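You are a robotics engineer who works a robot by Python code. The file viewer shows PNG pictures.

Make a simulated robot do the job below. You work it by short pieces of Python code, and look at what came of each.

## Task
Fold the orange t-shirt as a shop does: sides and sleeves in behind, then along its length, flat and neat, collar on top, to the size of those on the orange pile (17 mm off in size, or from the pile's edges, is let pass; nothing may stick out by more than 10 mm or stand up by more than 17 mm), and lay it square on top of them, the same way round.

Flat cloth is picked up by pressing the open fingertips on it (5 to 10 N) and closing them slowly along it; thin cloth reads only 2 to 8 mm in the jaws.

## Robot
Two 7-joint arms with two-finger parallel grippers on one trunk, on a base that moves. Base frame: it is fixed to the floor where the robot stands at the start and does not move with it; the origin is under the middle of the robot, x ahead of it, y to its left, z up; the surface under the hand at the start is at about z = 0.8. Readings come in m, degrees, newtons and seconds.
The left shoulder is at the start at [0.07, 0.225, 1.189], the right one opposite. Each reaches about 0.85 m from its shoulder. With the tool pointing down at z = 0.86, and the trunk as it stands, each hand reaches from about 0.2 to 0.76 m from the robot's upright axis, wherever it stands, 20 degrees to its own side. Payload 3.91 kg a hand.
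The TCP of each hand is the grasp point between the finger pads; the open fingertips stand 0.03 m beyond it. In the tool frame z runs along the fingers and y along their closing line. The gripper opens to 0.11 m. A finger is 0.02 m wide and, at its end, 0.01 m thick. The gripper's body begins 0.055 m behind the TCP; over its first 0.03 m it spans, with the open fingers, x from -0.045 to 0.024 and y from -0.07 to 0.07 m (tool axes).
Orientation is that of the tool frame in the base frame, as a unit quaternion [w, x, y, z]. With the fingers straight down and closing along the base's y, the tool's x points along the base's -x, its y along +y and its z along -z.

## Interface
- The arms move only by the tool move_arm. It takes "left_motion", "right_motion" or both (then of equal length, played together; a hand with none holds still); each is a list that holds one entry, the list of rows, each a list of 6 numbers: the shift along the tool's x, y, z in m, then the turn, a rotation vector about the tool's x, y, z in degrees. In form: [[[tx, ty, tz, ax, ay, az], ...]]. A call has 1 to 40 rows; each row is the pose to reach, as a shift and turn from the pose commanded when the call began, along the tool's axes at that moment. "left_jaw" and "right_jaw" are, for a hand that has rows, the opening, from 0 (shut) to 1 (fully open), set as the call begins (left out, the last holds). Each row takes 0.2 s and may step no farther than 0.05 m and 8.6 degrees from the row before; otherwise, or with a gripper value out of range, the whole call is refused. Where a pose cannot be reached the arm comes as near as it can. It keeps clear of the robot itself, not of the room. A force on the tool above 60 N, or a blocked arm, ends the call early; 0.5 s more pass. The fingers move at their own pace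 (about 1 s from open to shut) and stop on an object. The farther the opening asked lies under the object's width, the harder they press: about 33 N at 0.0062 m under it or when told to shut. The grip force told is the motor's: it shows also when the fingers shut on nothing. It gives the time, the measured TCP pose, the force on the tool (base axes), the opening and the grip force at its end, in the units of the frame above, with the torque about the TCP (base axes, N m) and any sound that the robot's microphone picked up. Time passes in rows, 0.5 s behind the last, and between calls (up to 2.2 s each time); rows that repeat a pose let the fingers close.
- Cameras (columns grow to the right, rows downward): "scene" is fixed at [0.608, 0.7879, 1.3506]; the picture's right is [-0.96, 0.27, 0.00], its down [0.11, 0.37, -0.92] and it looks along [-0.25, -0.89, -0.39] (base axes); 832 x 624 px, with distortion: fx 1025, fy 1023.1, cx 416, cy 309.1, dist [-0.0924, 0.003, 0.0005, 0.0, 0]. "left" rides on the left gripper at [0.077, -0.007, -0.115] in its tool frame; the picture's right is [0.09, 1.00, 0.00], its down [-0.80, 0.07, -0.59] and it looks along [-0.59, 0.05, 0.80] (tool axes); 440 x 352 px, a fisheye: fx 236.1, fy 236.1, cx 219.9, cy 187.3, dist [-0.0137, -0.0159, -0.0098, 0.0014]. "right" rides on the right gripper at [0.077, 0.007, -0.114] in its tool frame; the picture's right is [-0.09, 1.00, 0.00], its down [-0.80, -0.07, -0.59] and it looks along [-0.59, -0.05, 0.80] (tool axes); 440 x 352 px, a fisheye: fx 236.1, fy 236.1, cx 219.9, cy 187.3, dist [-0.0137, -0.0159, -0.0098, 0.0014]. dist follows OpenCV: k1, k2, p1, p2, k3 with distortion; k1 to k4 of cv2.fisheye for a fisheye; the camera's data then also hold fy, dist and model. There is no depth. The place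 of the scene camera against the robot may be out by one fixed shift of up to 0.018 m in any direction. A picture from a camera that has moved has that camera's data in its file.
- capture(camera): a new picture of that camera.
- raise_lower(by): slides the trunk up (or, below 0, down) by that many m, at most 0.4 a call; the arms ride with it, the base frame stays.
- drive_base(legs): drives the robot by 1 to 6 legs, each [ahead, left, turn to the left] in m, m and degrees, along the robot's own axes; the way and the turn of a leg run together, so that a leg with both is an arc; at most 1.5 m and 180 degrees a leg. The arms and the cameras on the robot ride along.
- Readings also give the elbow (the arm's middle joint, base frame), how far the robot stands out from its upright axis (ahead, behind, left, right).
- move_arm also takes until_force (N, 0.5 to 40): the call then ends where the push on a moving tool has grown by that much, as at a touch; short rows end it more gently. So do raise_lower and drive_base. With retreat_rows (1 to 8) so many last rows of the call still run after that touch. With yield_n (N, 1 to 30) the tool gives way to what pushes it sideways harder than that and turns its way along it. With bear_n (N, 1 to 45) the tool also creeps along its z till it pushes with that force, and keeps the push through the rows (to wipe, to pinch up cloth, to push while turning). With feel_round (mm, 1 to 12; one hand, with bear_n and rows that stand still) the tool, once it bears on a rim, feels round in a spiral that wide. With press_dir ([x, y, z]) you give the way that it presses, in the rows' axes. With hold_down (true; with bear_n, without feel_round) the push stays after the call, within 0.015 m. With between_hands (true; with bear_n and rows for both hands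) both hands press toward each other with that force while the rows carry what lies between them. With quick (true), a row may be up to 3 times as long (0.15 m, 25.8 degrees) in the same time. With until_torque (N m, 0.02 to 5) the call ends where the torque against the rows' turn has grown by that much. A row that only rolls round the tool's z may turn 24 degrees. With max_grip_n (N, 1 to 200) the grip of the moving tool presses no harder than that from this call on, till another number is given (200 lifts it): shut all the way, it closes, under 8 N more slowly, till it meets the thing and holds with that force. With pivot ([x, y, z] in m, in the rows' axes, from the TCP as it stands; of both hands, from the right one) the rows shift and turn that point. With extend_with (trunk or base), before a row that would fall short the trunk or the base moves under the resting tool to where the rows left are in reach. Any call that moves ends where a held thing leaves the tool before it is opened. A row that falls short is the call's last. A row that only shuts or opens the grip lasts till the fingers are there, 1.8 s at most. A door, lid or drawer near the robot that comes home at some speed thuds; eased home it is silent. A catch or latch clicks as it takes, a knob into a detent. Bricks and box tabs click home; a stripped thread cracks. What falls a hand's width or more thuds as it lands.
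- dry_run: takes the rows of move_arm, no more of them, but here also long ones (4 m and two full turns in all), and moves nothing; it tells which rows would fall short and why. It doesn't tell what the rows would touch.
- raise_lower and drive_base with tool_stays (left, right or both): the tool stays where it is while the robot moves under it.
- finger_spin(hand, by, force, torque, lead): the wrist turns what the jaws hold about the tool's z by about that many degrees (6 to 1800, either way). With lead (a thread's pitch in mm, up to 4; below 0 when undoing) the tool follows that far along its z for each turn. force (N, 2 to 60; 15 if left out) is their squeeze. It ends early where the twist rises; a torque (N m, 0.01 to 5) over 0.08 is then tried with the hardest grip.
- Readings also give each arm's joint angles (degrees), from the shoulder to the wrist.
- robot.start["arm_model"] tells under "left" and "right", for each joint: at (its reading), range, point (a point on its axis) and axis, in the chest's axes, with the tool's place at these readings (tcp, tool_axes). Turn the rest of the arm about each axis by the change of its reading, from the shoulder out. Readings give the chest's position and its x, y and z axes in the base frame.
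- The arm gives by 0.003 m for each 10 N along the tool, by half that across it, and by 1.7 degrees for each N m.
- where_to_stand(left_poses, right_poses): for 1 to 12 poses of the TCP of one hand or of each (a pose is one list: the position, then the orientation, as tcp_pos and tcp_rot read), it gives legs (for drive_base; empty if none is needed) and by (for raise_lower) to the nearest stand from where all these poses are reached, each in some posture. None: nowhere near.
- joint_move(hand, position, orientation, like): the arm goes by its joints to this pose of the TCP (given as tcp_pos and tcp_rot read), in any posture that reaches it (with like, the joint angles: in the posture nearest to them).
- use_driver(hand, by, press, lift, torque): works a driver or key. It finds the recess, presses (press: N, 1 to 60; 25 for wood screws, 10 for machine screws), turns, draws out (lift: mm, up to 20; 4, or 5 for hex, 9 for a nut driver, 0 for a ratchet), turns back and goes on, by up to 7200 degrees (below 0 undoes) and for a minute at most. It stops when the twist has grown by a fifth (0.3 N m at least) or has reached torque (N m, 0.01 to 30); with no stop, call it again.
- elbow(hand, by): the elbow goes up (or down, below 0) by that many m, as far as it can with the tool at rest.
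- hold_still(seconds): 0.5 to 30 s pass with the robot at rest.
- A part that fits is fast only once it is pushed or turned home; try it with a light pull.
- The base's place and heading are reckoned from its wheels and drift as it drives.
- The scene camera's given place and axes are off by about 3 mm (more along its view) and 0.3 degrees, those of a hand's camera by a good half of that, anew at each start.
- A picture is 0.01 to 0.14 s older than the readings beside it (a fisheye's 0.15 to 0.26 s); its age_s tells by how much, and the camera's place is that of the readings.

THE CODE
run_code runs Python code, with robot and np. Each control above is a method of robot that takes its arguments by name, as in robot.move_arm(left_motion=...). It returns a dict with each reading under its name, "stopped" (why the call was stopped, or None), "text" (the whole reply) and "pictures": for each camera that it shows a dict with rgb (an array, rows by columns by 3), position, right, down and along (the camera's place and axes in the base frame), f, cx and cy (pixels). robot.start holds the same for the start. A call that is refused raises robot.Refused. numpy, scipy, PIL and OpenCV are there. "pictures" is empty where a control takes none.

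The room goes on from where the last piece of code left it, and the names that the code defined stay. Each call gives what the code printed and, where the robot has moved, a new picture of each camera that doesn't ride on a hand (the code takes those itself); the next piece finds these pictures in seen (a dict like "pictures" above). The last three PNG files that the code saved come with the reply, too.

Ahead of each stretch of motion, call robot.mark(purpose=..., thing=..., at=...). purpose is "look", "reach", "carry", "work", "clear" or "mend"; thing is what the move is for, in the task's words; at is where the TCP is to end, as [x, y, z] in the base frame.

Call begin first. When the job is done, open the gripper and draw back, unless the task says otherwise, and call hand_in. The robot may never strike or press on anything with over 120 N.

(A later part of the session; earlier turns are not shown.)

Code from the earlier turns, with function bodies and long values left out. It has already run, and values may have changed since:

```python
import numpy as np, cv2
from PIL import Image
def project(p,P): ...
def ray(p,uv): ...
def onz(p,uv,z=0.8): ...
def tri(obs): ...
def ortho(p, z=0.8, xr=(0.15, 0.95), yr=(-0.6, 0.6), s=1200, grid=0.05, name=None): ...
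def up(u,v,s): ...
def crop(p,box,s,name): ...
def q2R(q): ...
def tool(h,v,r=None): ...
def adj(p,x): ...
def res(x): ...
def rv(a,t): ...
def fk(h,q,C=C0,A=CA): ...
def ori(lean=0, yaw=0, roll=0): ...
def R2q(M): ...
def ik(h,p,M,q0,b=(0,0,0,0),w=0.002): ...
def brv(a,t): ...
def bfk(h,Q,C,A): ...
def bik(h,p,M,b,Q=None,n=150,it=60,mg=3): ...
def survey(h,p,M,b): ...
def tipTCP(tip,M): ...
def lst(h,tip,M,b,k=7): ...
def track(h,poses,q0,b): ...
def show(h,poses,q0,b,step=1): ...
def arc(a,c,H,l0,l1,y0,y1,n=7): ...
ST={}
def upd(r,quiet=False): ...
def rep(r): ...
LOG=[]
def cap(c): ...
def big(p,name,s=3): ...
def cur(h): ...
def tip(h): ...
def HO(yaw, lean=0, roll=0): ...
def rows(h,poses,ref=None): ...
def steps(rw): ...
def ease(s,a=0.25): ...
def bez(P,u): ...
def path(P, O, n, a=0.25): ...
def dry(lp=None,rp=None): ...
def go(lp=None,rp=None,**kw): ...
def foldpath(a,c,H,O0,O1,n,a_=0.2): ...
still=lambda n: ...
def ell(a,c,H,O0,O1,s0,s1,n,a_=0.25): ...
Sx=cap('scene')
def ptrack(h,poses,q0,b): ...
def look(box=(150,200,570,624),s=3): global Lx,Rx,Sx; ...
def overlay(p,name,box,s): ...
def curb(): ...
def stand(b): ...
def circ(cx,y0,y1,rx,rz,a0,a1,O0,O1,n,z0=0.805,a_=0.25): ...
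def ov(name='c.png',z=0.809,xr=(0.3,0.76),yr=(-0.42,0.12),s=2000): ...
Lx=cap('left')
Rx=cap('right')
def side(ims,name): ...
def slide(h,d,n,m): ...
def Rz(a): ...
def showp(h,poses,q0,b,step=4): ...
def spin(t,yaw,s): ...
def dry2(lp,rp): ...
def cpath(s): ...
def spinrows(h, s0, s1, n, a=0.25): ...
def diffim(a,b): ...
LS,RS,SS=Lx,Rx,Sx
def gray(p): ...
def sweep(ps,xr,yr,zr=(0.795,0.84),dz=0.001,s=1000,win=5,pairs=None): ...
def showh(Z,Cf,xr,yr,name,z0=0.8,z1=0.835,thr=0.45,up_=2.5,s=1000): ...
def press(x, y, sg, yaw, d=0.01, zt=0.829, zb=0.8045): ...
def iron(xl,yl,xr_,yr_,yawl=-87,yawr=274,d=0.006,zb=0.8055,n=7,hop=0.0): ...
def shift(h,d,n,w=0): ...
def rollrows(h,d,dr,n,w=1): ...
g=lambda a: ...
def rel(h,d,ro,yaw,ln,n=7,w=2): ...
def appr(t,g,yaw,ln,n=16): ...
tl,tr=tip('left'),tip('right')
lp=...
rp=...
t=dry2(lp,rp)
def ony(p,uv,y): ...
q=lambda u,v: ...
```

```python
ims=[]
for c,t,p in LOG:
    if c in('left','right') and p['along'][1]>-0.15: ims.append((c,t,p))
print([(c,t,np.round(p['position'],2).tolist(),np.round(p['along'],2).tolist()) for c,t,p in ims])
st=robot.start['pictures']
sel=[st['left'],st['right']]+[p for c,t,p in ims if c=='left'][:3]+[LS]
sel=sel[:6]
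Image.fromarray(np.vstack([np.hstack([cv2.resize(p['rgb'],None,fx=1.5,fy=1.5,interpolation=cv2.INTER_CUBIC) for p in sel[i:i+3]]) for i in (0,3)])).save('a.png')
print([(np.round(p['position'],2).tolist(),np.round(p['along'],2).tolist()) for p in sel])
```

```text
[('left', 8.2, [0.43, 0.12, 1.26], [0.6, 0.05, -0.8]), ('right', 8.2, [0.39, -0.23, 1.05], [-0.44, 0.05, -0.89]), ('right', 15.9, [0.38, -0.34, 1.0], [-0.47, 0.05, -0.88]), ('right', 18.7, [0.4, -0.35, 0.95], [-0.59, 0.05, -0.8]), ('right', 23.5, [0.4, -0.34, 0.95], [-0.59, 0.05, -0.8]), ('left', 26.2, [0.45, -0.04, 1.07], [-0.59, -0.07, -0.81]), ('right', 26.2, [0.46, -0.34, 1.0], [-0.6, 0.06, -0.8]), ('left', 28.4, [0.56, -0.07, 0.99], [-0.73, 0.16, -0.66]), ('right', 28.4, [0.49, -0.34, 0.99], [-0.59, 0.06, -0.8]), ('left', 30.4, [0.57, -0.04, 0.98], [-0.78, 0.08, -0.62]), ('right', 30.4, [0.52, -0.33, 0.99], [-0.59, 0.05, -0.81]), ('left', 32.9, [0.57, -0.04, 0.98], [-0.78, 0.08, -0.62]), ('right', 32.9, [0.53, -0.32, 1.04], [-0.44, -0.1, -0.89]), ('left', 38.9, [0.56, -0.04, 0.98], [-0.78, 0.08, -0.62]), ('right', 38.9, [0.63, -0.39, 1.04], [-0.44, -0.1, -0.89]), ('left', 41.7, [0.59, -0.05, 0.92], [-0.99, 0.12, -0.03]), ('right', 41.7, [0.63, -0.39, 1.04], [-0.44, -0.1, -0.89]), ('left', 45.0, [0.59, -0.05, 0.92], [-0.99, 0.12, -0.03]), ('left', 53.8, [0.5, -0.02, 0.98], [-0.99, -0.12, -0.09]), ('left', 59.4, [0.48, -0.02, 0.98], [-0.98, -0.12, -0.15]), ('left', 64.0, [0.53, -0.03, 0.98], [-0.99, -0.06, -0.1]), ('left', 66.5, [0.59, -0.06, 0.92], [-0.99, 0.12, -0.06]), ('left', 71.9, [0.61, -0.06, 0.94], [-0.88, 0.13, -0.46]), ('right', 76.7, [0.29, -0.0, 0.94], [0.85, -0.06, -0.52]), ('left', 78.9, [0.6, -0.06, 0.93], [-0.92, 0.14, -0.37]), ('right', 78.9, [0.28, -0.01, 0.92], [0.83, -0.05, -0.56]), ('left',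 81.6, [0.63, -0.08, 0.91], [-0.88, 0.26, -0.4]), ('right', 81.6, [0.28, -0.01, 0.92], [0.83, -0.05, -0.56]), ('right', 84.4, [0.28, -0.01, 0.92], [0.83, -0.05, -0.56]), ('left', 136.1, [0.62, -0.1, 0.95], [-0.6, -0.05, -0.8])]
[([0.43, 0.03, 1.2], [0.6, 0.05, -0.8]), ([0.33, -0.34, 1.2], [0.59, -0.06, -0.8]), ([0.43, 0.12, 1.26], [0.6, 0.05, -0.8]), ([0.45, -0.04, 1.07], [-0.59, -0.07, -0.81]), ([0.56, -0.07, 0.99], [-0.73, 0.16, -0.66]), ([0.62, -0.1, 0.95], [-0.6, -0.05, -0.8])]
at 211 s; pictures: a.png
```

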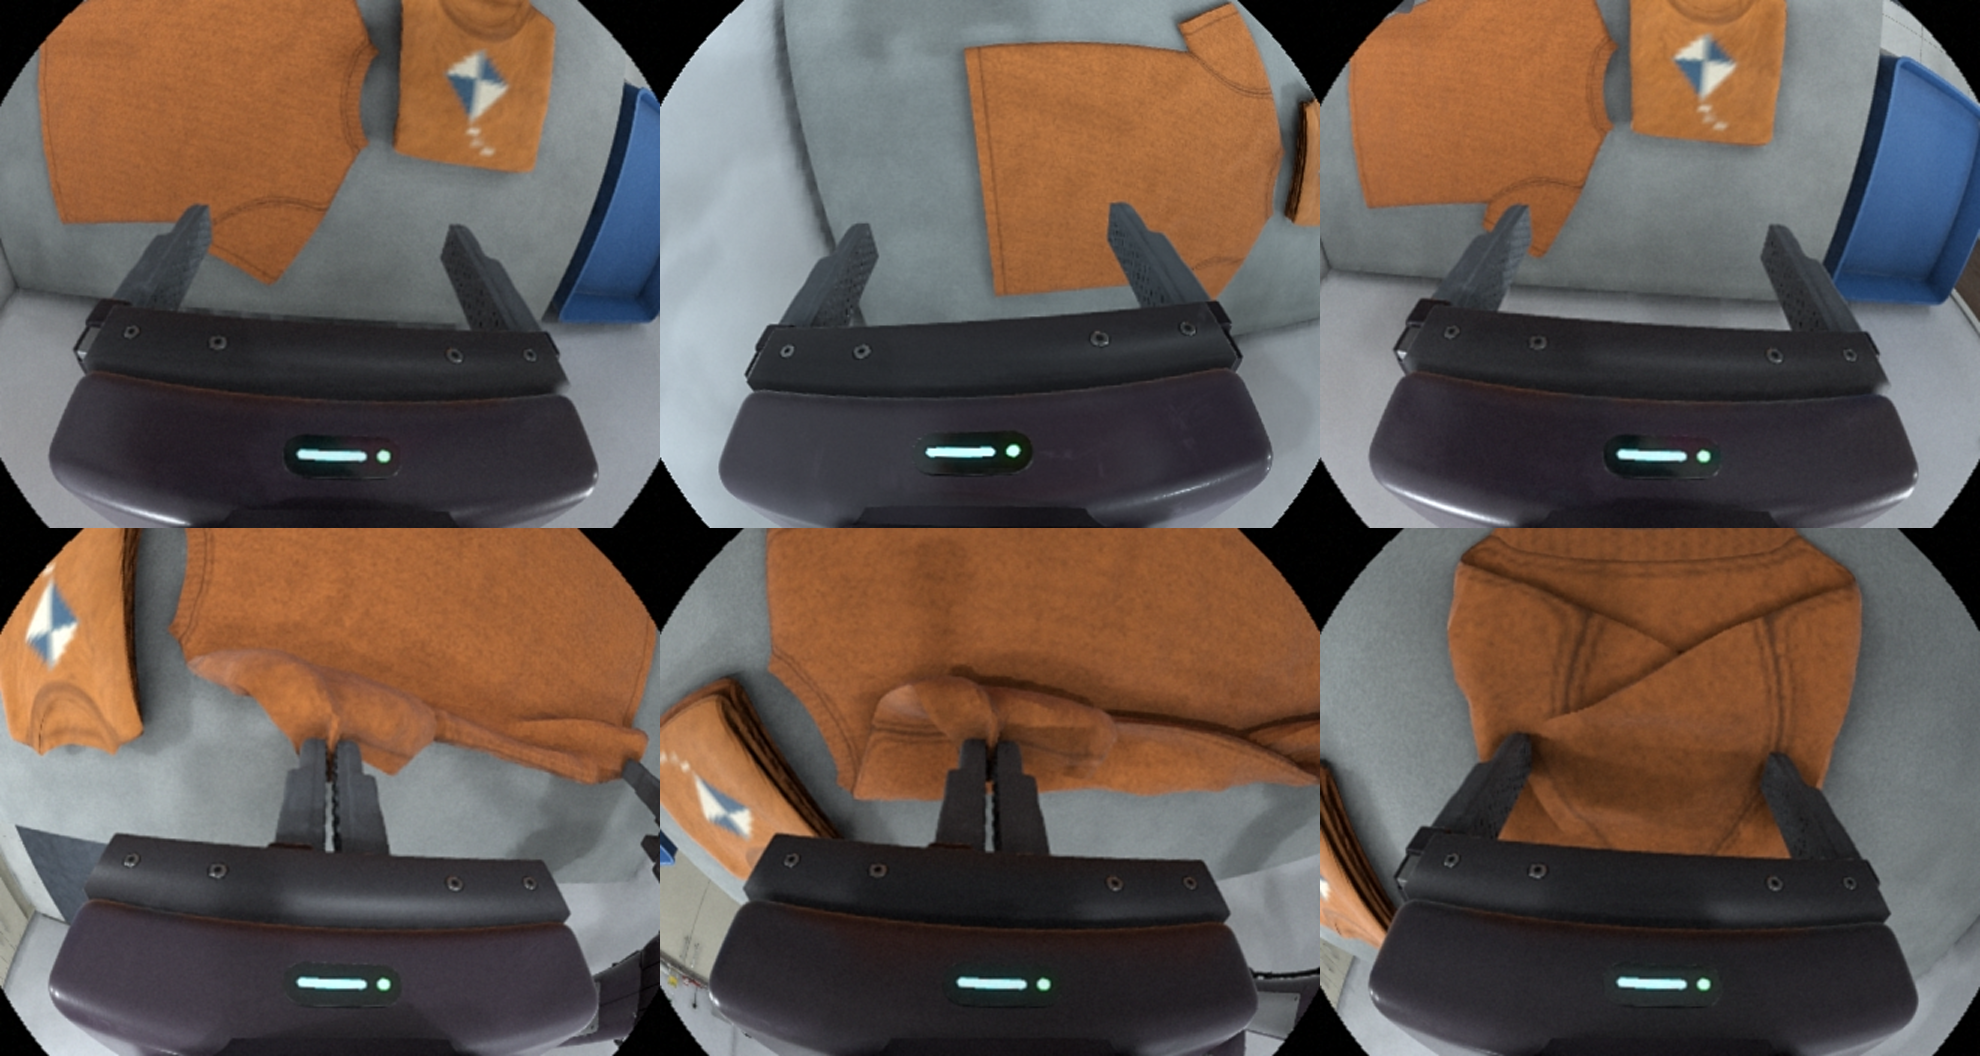

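```python
tl,tr=tip('left'),tip('right')
qR=np.array(ST['right_joint angles']);qL=np.array(ST['left_joint angles'])
for by,bx in((0.11,0.045),(0.13,0.045),(0.11,0.07)):
    dy=-0.049-by;dx=0.025-bx
    def seq(y0,yaw,ln):
        P=[((0.25+0.125,y0+dy-0.006,1.055),3),((0.39+dx,y0+dy-0.004,1.055),3),((0.44+dx,y0+dy-0.002,1.015),-8),((0.485+dx,y0+dy,0.965),-22),((0.503+dx,y0+dy,0.928),-35),((0.55+dx,y0+dy,0.925),-25)]
        return [(np.array(p),HO(yaw,ln,ro)) for p,ro in P]
    lp=seq(0.253,-87,3);rp=seq(0.125,273,-3)
    print(by,bx,dry2(lp,rp))
    if by==0.11 and bx==0.045:
        showp('left',lp,qL,curb(),1);showp('right',rp,qR,curb(),1)
```

```text
0.11 0.045 left hand would fall short: row 5 (row 5: joint 3 at its end (1 is at the shoulder); short by 0.003 m and 1.0 degrees; another posture of the arm reaches the last pose; with extend_with the robot looks for a place from which the rows are in reach)
right hand would fall short: row 4, 5, 6 (row 4: the arm would meet the robot's body; short by 0.06 m and 11.0 degrees; the last pose is in reach with the trunk moved by -0.15 m; with extend_with the robot looks for a place from which the rows are in reach)
   l [0.375, 0.088, 1.055] [97, 43, -118, 126, -64, -11, 82] [0.33, 0.36, 1.46] 0.0
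   l [0.37, 0.09, 1.055] [97, 44, -118, 127, -64, -12, 82] [0.32, 0.37, 1.46] 0.0
   l [0.42, 0.092, 1.015] [92, 36, -119, 105, -62, 3, 69] [0.35, 0.34, 1.44] 0.0
   l [0.465, 0.094, 0.965] [85, 20, -123, 71, -65, 25, 53] [0.38, 0.26, 1.4] 0.0
   l [0.483, 0.094, 0.928] [72, -3, -144, 28, -73, 59, 33] [0.38, 0.14, 1.33] 0.0062
   l [0.53, 0.094, 0.925] [73, -4, -144, 23, -66, 55, 38] [0.38, 0.14, 1.33] 0.0005
   l [0.53, 0.094, 0.925] [73, -4, -144, 23, -66, 55, 38] [0.38, 0.14, 1.33] 0.0005
   r [0.375, -0.04, 1.055] [3, 4, -46, 116, 14, -112, 119] [0.13, -0.29, 1.14] 0.0
   r [0.37, -0.038, 1.055] [3, 4, -46, 116, 14, -112, 120] [0.13, -0.29, 1.14] 0.0
   r [0.42, -0.036, 1.015] [5, -10, -29, 97, 0, -112, 117] [0.14, -0.22, 1.15] 0.0032
   r [0.465, -0.034, 0.965] [20, -18, -16, 66, 0, -111, 110] [0.22, -0.18, 1.18] 0.0
   r [0.483, -0.034, 0.928] [47, -19, 1, 17, -20, -100, 125] [0.32, -0.18, 1.26] 0.0
   r [0.53, -0.034, 0.925] [50, -19, -2, 14, -17, -91, 123] [0.33, -0.18, 1.27] 0.0
   r [0.53, -0.034, 0.925] [50, -19, -2, 14, -17, -91, 123] [0.33, -0.18, 1.27] 0.0
0.13 0.045 left hand would fall short: row 5 (row 5: joint 3 at its end (1 is at the shoulder); short by 0.005 m and 1.0 degrees; another posture of the arm reaches the last pose; with extend_with the robot looks for a place from which the rows are in reach)
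right hand would fall short: row 4, 5, 6 (row 4: the arm would meet the robot's body; short by 0.049 m and 9.0 degrees; another posture of the arm reaches the last pose; with extend_with the robot looks for a place from which the rows are in reach)
0.11 0.07 right hand would fall short: row 4, 5, 6 (row 4: the arm would meet the robot's body; short by 0.049 m and 9.0 degrees; the last pose is in reach with the trunk moved by -0.1 m; with extend_with the robot looks for a place from which the rows are in reach)
at 211 s; pictures: scene
```

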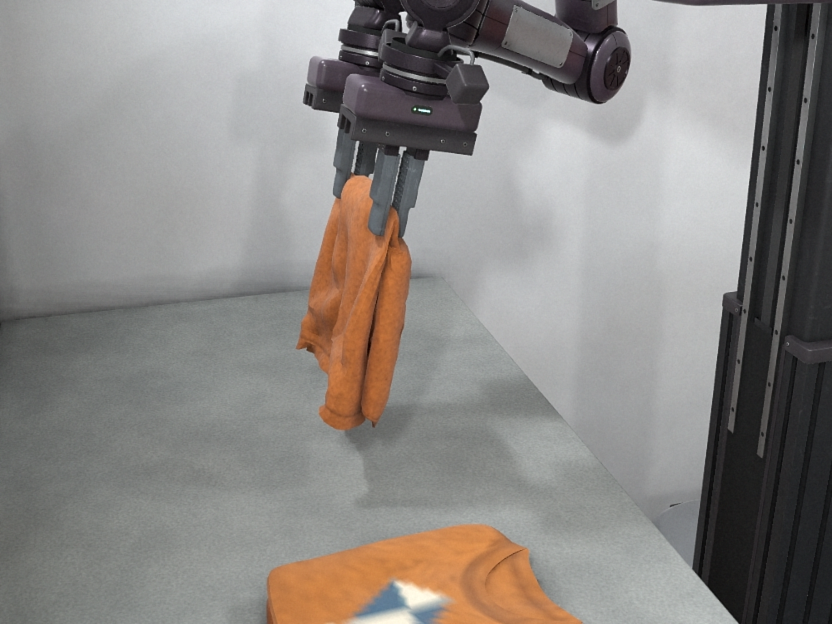

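```python
for by,bx,re in((0.19,0.045,-28),(0.21,0.045,-28),(0.21,0.06,-28),(0.23,0.06,-28),(0.21,0.06,-35),(0.21,0.045,-22)):
    dy=-0.049-by;dx=0.025-bx
    def seq(y0,yaw,ln):
        P=[((0.25+0.125,y0+dy-0.006,1.055),5),((0.39+dx,y0+dy-0.004,1.055),5),((0.44+dx,y0+dy-0.002,1.015),-2),((0.485+dx,y0+dy,0.965),-14),((0.503+dx,y0+dy,0.928),re),((0.55+dx,y0+dy,0.925),re+12)]
        return [(np.array(p),HO(yaw,ln,ro)) for p,ro in P]
    lp=seq(0.253,-87,3);rp=seq(0.125,273,-3)
    print(by,bx,re,dry2(lp,rp)[:330])
```

```text
0.19 0.045 -28 right hand would fall short: row 5, 6 (row 5: the arm would meet the robot's body; short by 0.009 m and 3.0 degrees; another posture of the arm reaches the last pose; with extend_with the robot looks for a place from which the rows are in reach)
0.21 0.045 -28 every row is in reach
0.21 0.06 -28 every row is in reach
0.23 0.06 -28 every row is in reach
0.21 0.06 -35 right hand would fall short: row 5, 6 (row 5: the arm would meet the robot's body; short by 0.024 m and 10.0 degrees; another posture of the arm reaches the last pose; with extend_with the robot looks for a place from which the rows are in reach)
0.21 0.045 -22 right hand would fall short: row 6 (row 6: the arm would meet the robot's body; short by 0.01 m and 3.0 degrees; another posture of the arm reaches the last pose; with extend_with the robot looks for a place from which the rows are in reach)
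at 211 s; pictures: scene
```

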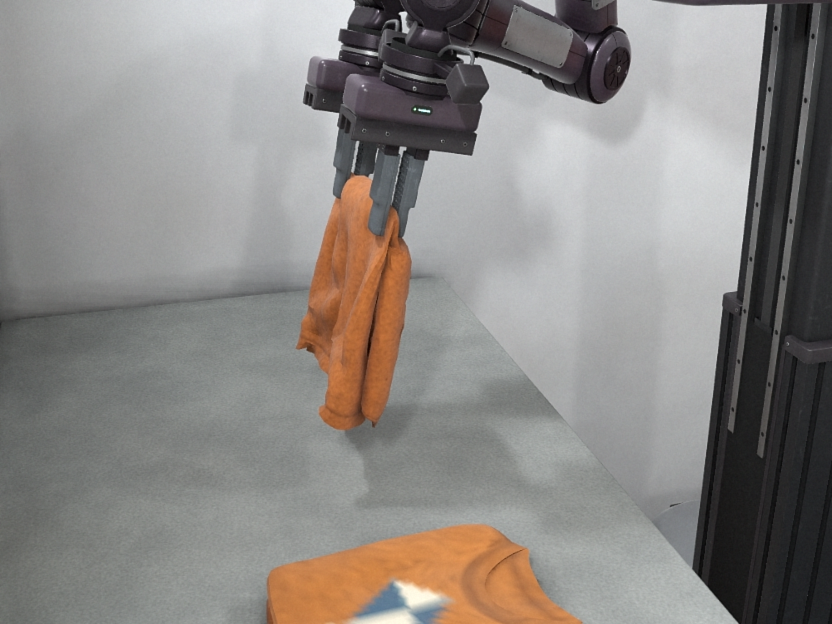

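```python
robot.mark(purpose='carry',thing='orange t-shirt (folded, to the orange pile)',at=[0.255,0.24,1.085])
r=upd(robot.drive_base(legs=[[-0.125,0.13,0],[0,0.162,0]]))
look(box=(260,200,760,624),s=2)
Image.fromarray(np.hstack([cv2.resize(p['rgb'],None,fx=2,fy=2,interpolation=cv2.INTER_CUBIC) for p in(Lx,Rx)])).save('a.png')
xr,yr=(0.2,0.58),(0.04,0.34)
side([ortho(Lx,z=0.837,xr=xr,yr=yr,s=2000,grid=0.02),ortho(Rx,z=0.837,xr=xr,yr=yr,s=2000,grid=0.02),ortho(Sx,z=0.837,xr=xr,yr=yr,s=2000,grid=0.02)],'c.png')
```

```text
t 214.0 stopped None base [-0.0959, 0.2383, 0.0] chest [-0.0693, 0.2413, 1.4373] out [0.46, 0.26, 0.34, 0.38]
  l tip [0.2658, 0.2411, 1.055] z [0.21, -0.04, -0.98] x [-0.06, 1.0, -0.05] F [0.9, -2.7, 0.4] gap 0.0074 grip 22.7 q [93.7, 11.0, -111.5, 119.2, -71.5, -19.8, 110.3] el [0.272, 0.503, 1.448]
  r tip [0.271, 0.1137, 1.053] z [0.2, 0.07, -0.98] x [-0.06, 1.0, 0.06] F [2.9, 1.1, -1.5] gap 0.0075 grip 23.5 q [-16.0, 17.9, -28.0, 134.9, 22.9, -100.0, 97.9] el [-0.089, -0.069, 1.154]
  extra {'stops so far': 1}
at 216 s; pictures: scene, b.png, a.png, c.png
```

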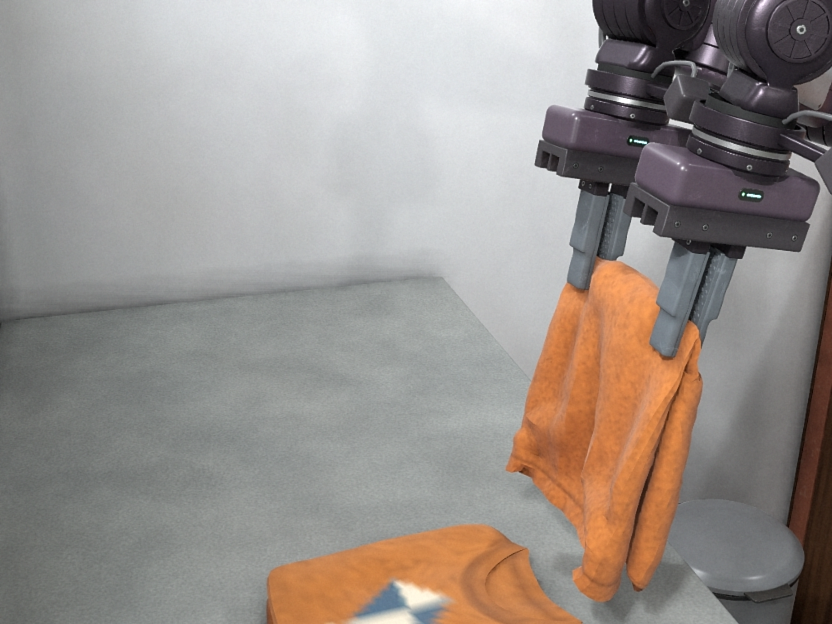

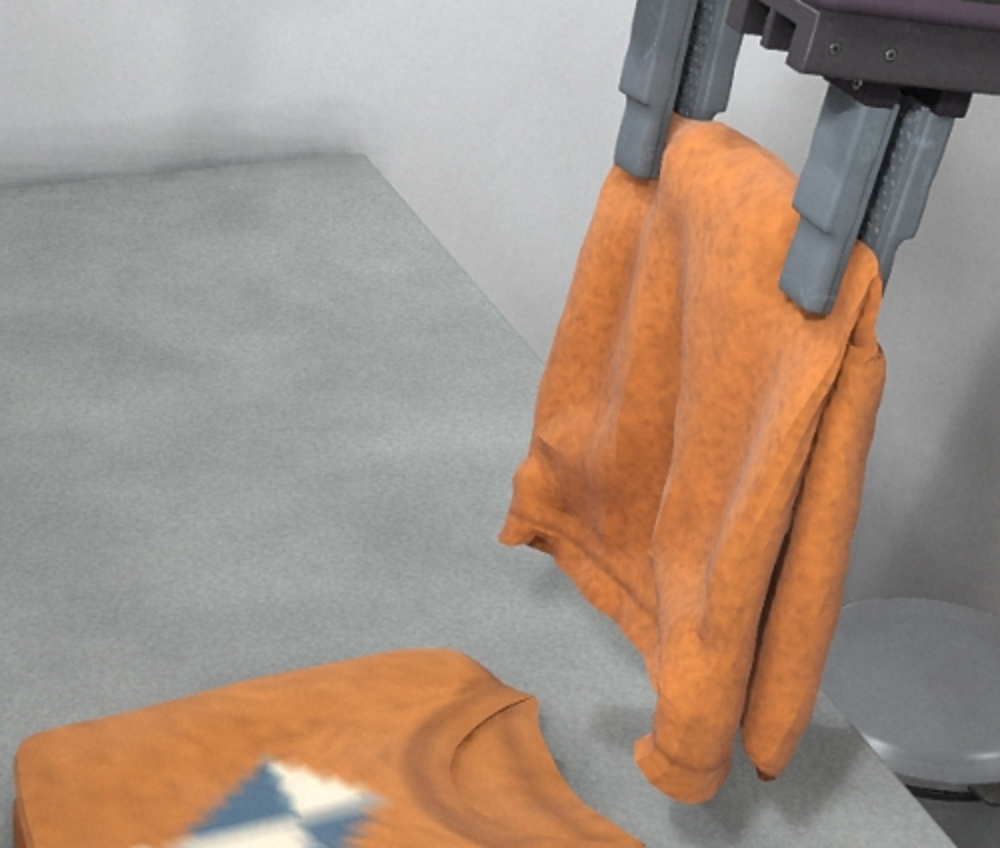

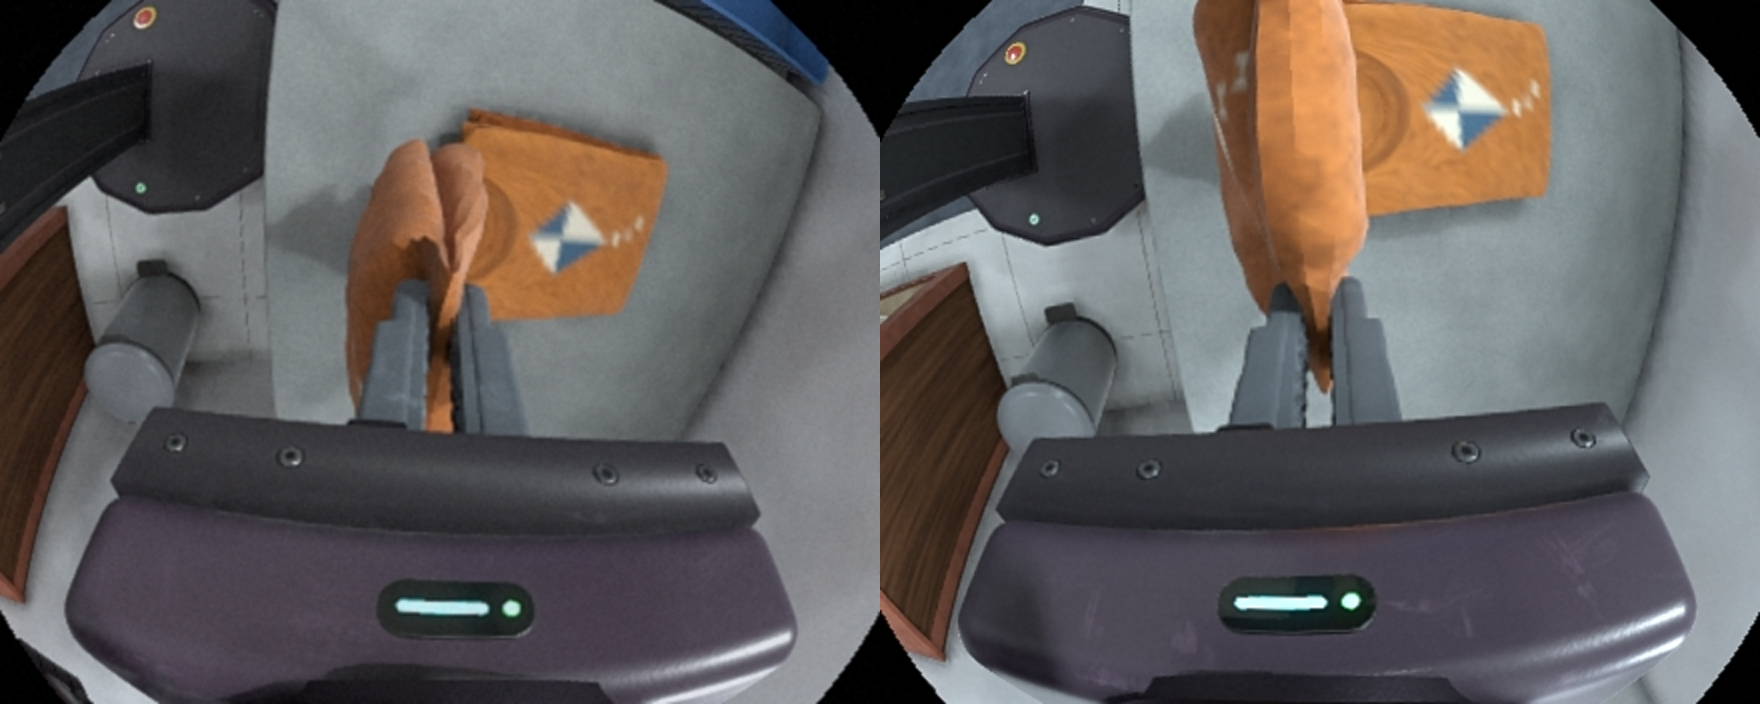

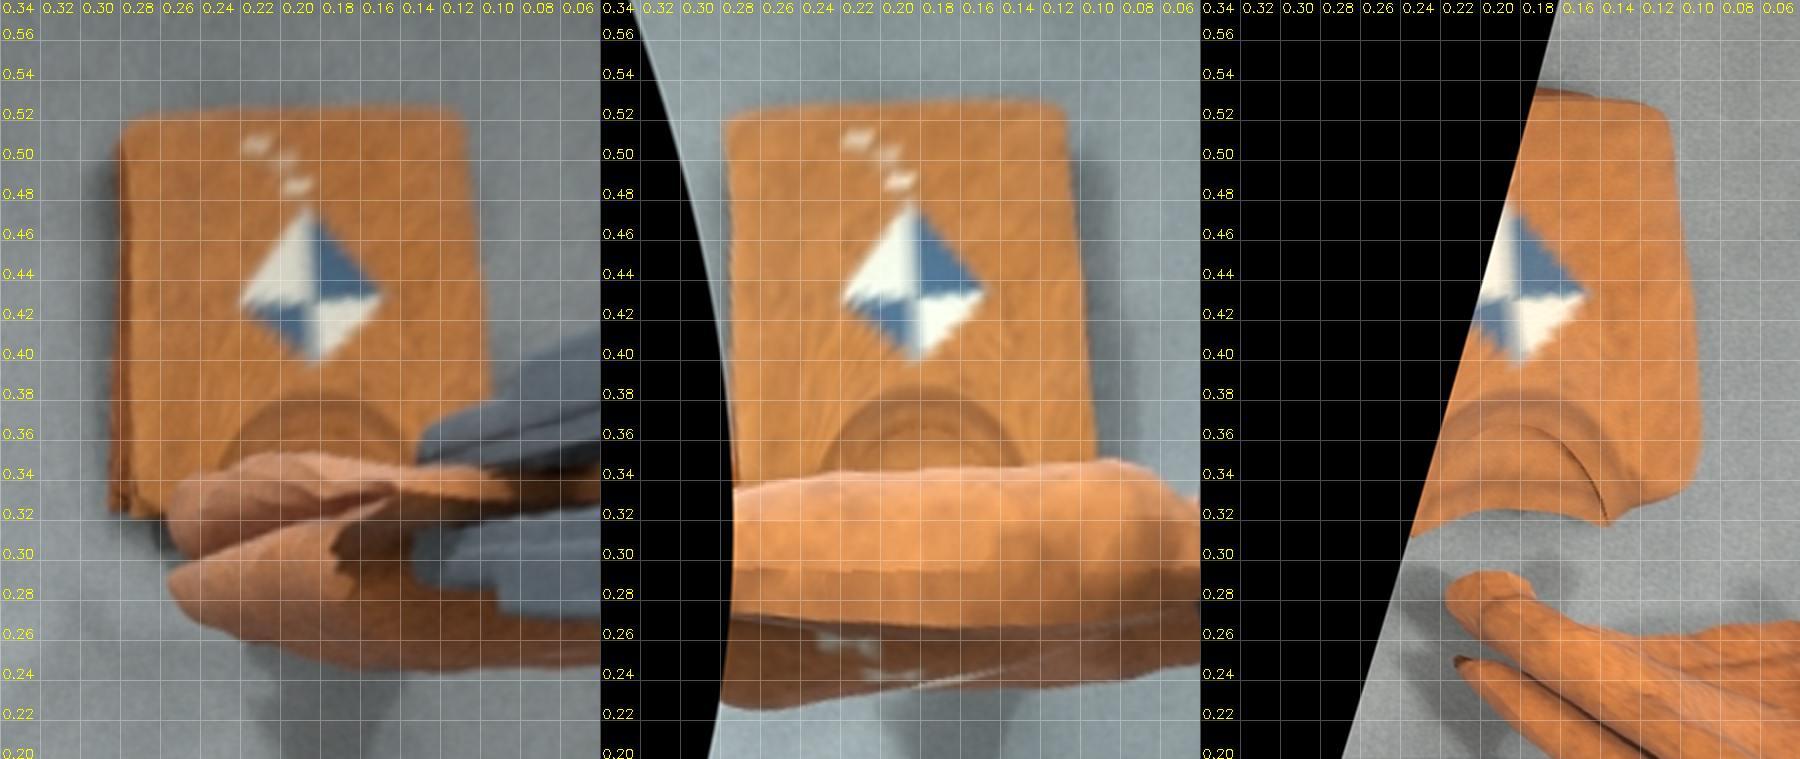

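```python
LP,RP,SP=Lx,Rx,Sx
print('shoulder L',tri([(Lx,(210,70.5)),(Sx,(641,584))]))
print('hem L',tri([(Lx,(229,72)),(Sx,(603,597))]))
for y in (0.262,0.268,0.274): print(y,ony(Sx,(641,585),y).round(3),ony(Sx,(603,599),y).round(3),ony(Lx,(210,70),y).round(3))
for y in (0.09,0.10): print('hem R',ony(Sx,(506,470),y).round(3))
print('fingers',project(Sx,tip('left')+cur('left')[1]@[0.01,0.0137,0]),project(Sx,tip('right')+cur('right')[1]@[0.01,0.0137,0]))
crop(Sx,(490,230,730,624),3,'a.png')
```

```text
shoulder L (array([0.28228457, 0.26320156, 0.88673105]), [0.0009, 0.0009])
hem L (array([0.3100142 , 0.26222718, 0.88033051]), [0.0016, 0.0016])
0.262 [0.282 0.262 0.885] [0.311 0.262 0.88 ] [0.284 0.262 0.873]
0.268 [0.286 0.268 0.891] [0.315 0.268 0.885] [0.278 0.268 0.905]
0.274 [0.29  0.274 0.896] [0.318 0.274 0.89 ] [0.272 0.274 0.938]
hem R [0.32  0.09  0.885]
hem R [0.324 0.1   0.891]
fingers [663.97930271 359.75824339] [575.44483785 291.20117461]
at 216 s; pictures: a.png
```

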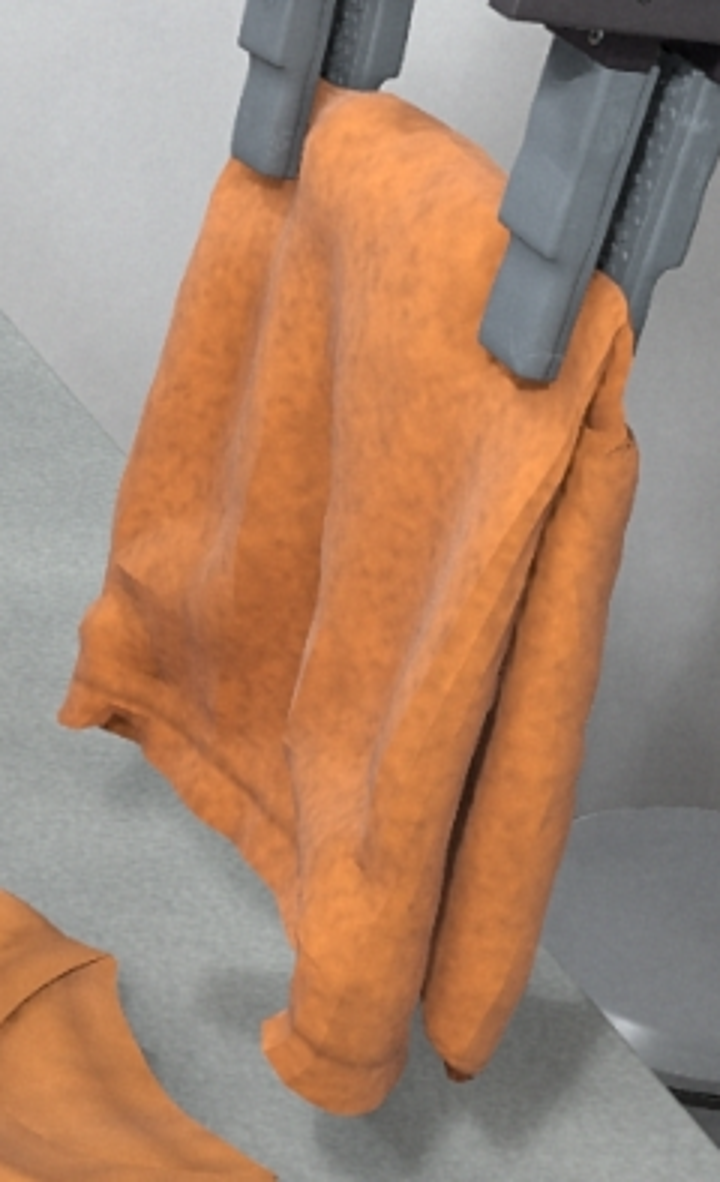

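```python
robot.mark(purpose='carry',thing='orange t-shirt (lay it on the orange pile, collar on top)',at=[0.515,0.255,0.893])
tl,tr=tip('left'),tip('right')
lp=path([tl,tl+[-0.006,0.005,0]],[(-87,3,12),(-87,3,5)],4)
rp=path([tr,tr+[-0.005,0.005,0]],[(273,-3,12),(273,-3,5)],4)
t=dry2(lp,rp);print(t);assert t.startswith('every')
go(lp,rp)
r=upd(robot.raise_lower(by=-0.058))
look(box=(440,270,760,624),s=3)
```

```text
every row is in reach
t 219.2 stopped None base [-0.0961, 0.2382, -0.1] chest [-0.071, 0.2389, 1.4374] out [0.45, 0.26, 0.35, 0.36]
  l tip [0.259, 0.2435, 1.0551] z [0.1, -0.05, -0.99] x [-0.05, 1.0, -0.06] F [-0.4, -1.6, 0.2] gap 0.007 grip 28.1 q [93.0, 14.9, -110.1, 118.0, -69.7, -13.4, 104.4] el [0.268, 0.523, 1.444]
  r tip [0.2636, 0.1177, 1.0539] z [0.08, 0.06, -0.99] x [-0.06, 1.0, 0.06] F [1.2, -1.4, -2.8] gap 0.0075 grip 23.2 q [-11.9, 14.3, -27.6, 131.8, 22.2, -109.0, 96.7] el [-0.07, -0.051, 1.145]
  extra {"left joints allow a turn about the tool's z of": [290.0, -70.0], "right joints allow a turn about the tool's z of": [90.0, -70.0], 'stops so far': 1}
t 220.9 stopped None base [-0.0961, 0.2382, -0.1] chest [-0.0721, 0.2389, 1.3798] out [0.45, 0.26, 0.35, 0.36]
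  l tip [0.2588, 0.2434, 0.9974] z [0.1, -0.05, -0.99] x [-0.05, 1.0, -0.06] F [-0.9, 0.2, -0.4] gap 0.007 grip 28.3 q [93.2, 14.8, -110.3, 117.9, -69.4, -13.2, 104.4] el [0.268, 0.523, 1.388]
  r tip [0.2637, 0.1174, 0.9958] z [0.08, 0.06, -0.99] x [-0.06, 1.0, 0.06] F [-1.8, -0.2, -0.2] gap 0.0075 grip 23.0 q [-11.7, 14.2, -27.6, 131.6, 22.4, -108.9, 96.5] el [-0.069, -0.05, 1.088]
  extra {'stops so far': 1}
at 222 s; pictures: scene, a.png, b.png
```

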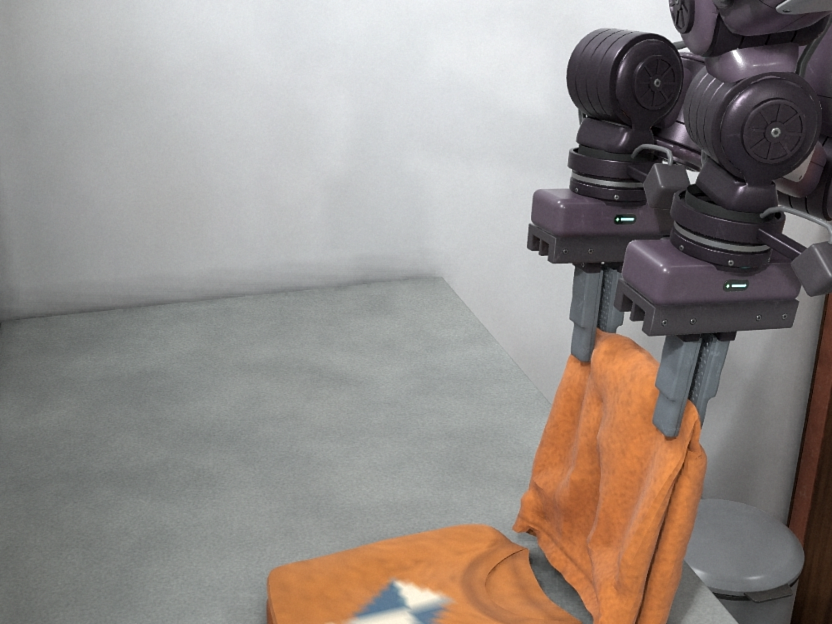

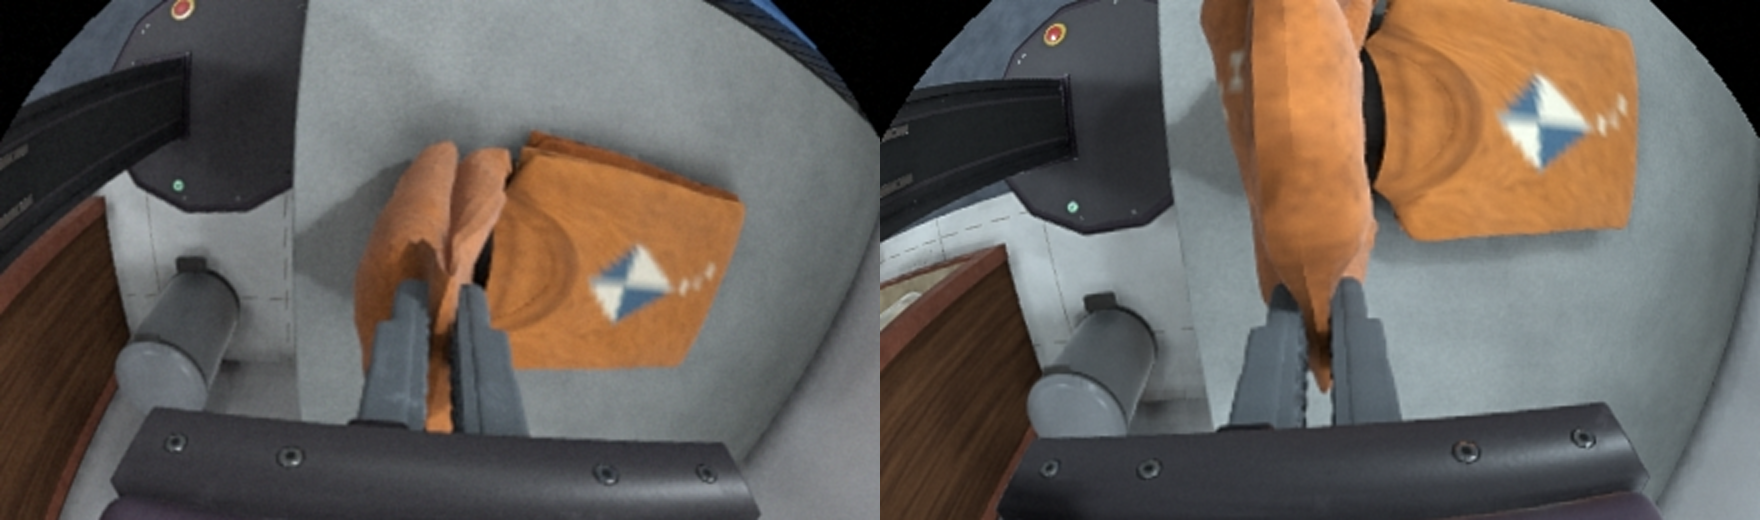

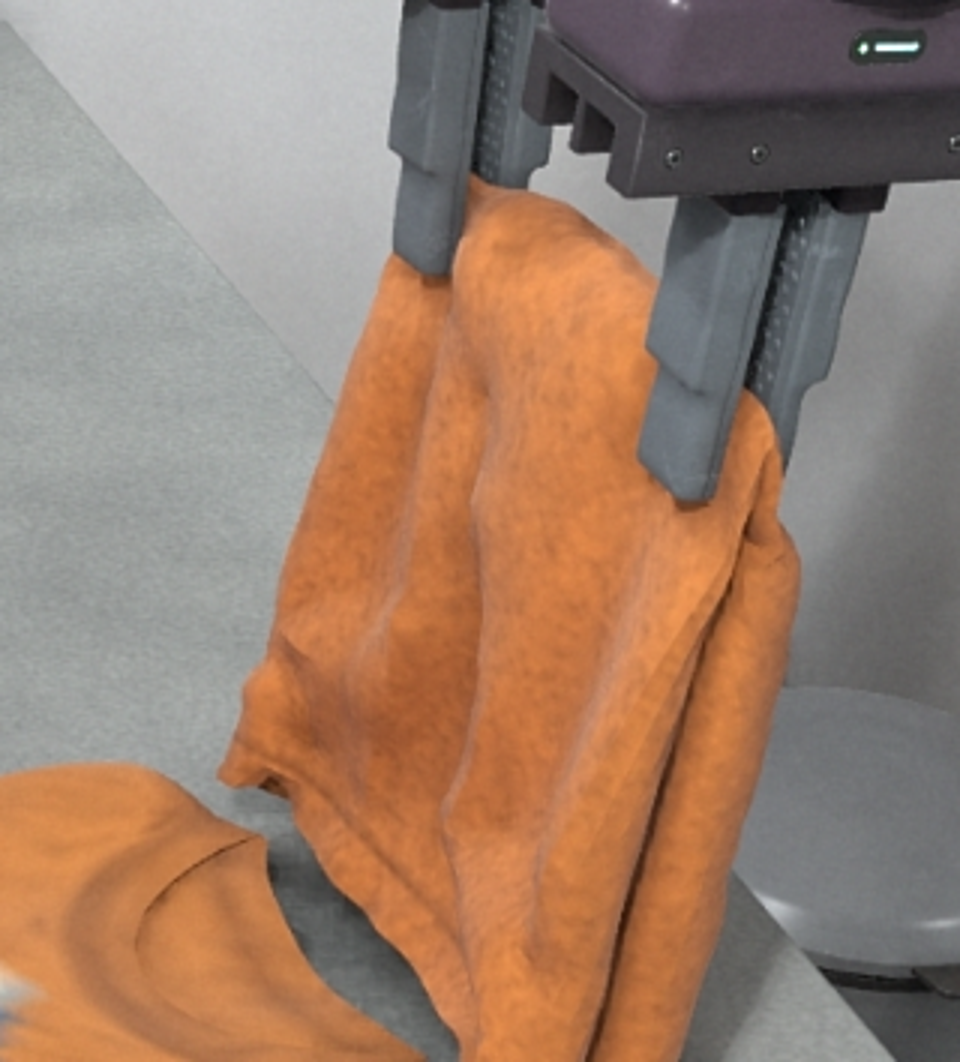

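```python
tl,tr=tip('left'),tip('right')
def arc1(t,yaw,ln):
    y=t[1];o=t[0]-0.259
    return path([t,(0.285+o,y+0.004,0.972),(0.37+o,y+0.005,0.985),(0.412+o,y+0.007,0.943)],[(yaw,ln,5),(yaw,ln,5),(yaw,ln,-1)],13)
lp=arc1(tl,-87,3);rp=arc1(tr,273,-3)
t=dry2(lp,rp);print(t);assert t.startswith('every')
go(lp,rp)
look(box=(260,300,660,624),s=3)
```

```text
every row is in reach
t 225.0 stopped None base [-0.0961, 0.2382, -0.1] chest [-0.0701, 0.2391, 1.38] out [0.57, 0.26, 0.33, 0.28]
  l tip [0.4114, 0.2502, 0.9429] z [-0.02, -0.05, -1.0] x [-0.05, 1.0, -0.05] F [-1.1, -2.7, 0.0] gap 0.007 grip 27.7 q [88.5, 9.7, -114.4, 78.2, -62.9, 4.3, 72.9] el [0.272, 0.497, 1.362]
  r tip [0.4169, 0.1242, 0.9426] z [-0.02, 0.05, -1.0] x [-0.05, 1.0, 0.05] F [0.3, 1.1, -1.9] gap 0.0075 grip 23.4 q [13.3, -1.4, -18.2, 92.8, 20.1, -105.7, 85.5] el [0.06, 0.028, 1.091]
  extra {"left joints allow a turn about the tool's z of": [260.0, -120.0], "right joints allow a turn about the tool's z of": [130.0, -70.0], 'stops so far': 1}
at 225 s; pictures: scene, a.png, b.png
```

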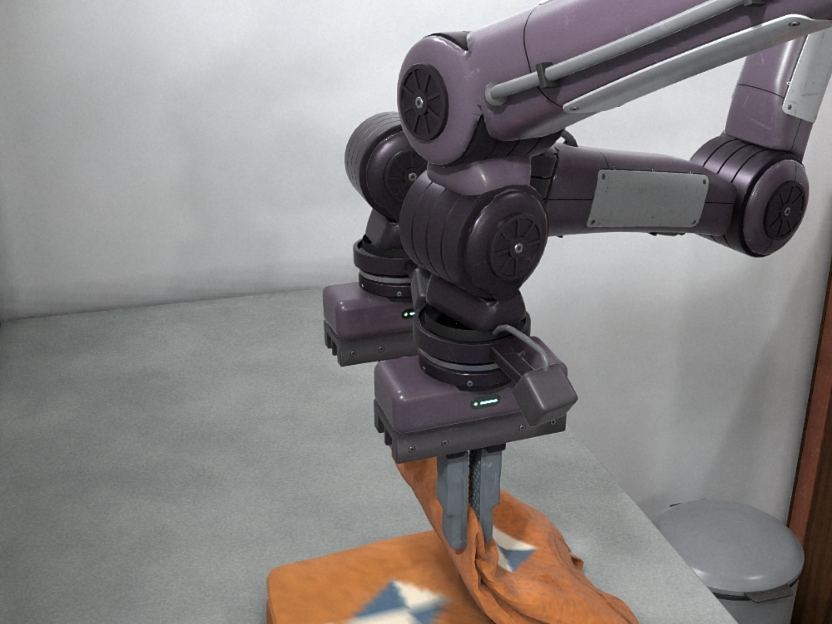

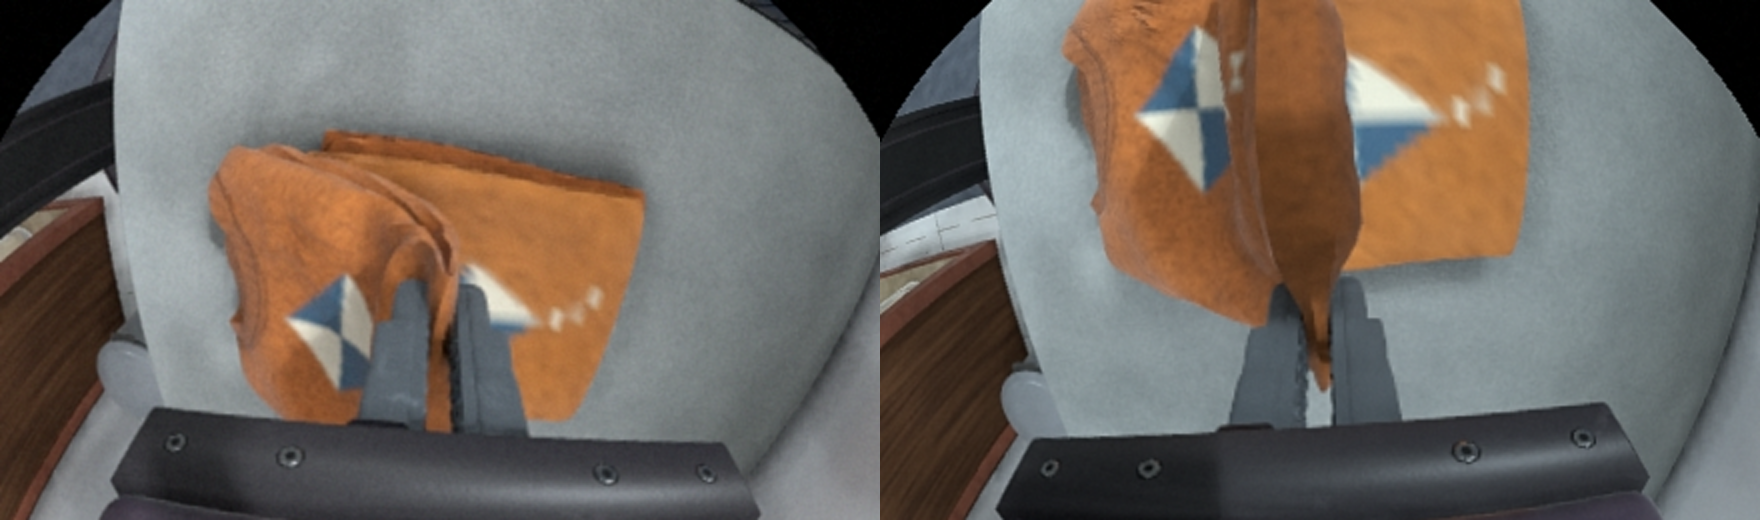

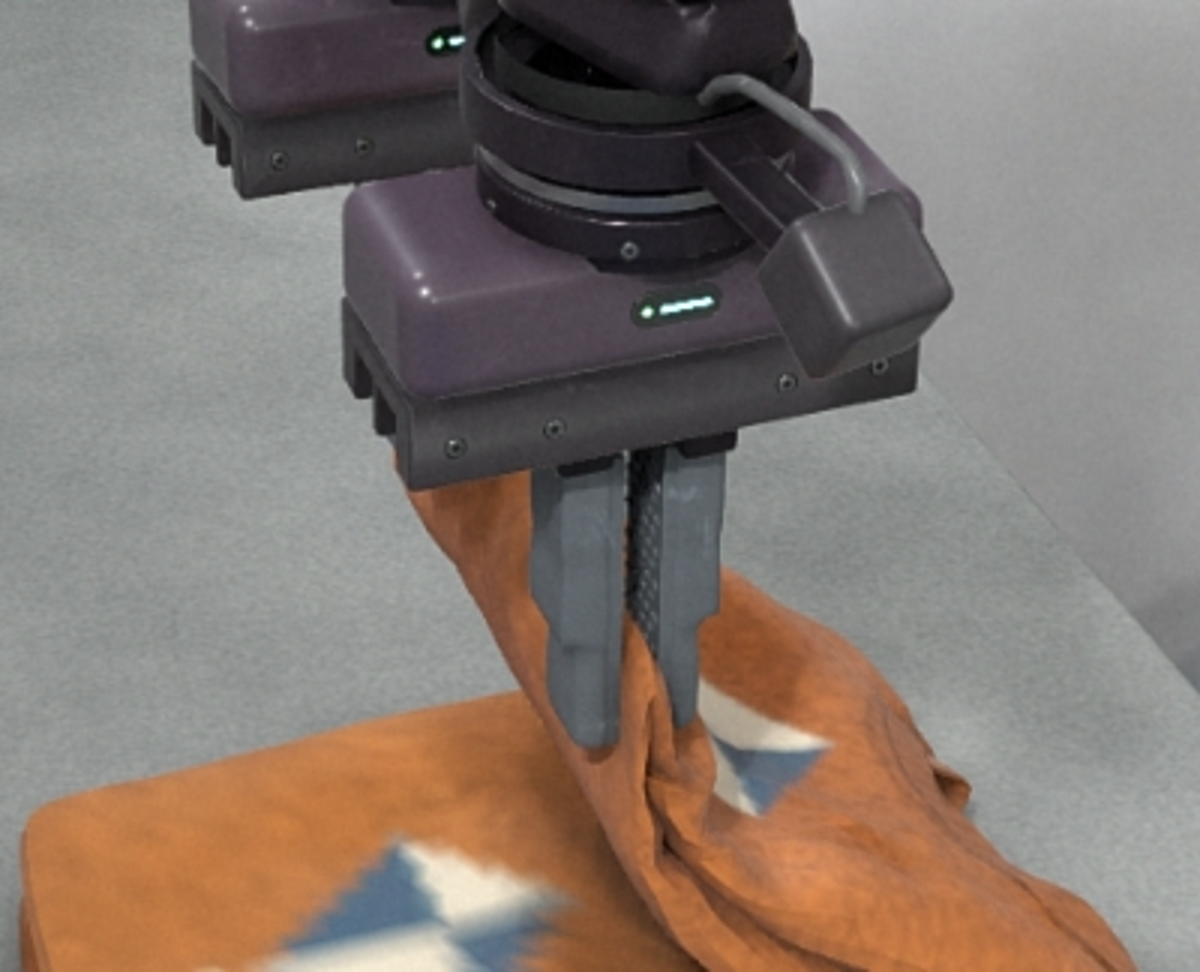

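```python
r=upd(robot.drive_base(legs=[[0.152,0,0]],tool_stays='both'))
look(box=(260,300,660,624),s=3)
xr,yr=(0.22,0.58),(0.04,0.34)
side([ortho(Lx,z=0.837,xr=xr,yr=yr,s=2000,grid=0.02),ortho(Rx,z=0.837,xr=xr,yr=yr,s=2000,grid=0.02)],'c.png')
```

```text
t 229.6 stopped stopped in leg 1: the robot was blocked (the scanner: something stands in the base's way); the commanded pose is now the measured one base [-0.0213, 0.2411, -0.1] chest [0.0028, 0.2399, 1.3793] out [0.5, 0.26, 0.35, 0.3]
  l tip [0.4106, 0.2511, 0.9436] z [-0.02, -0.05, -1.0] x [-0.05, 1.0, -0.04] F [0.1, 0.8, 0.6] gap 0.007 grip 27.5 q [88.3, 14.4, -113.7, 95.3, -63.4, -3.4, 83.4] el [0.343, 0.521, 1.361]
  r tip [0.4133, 0.1259, 0.9441] z [-0.02, 0.05, -1.0] x [-0.05, 1.0, 0.06] F [1.1, -0.9, 0.3] gap 0.0075 grip 23.7 q [1.1, 3.7, -22.6, 108.3, 22.1, -108.2, 88.3] el [0.071, 0.003, 1.078]
  extra {'stops so far': 2, 'stopped in leg 1': "the robot was blocked (the scanner: something stands in the base's way); the commanded pose is now the measured one"}
at 230 s; pictures: scene, a.png, b.png, c.png
```

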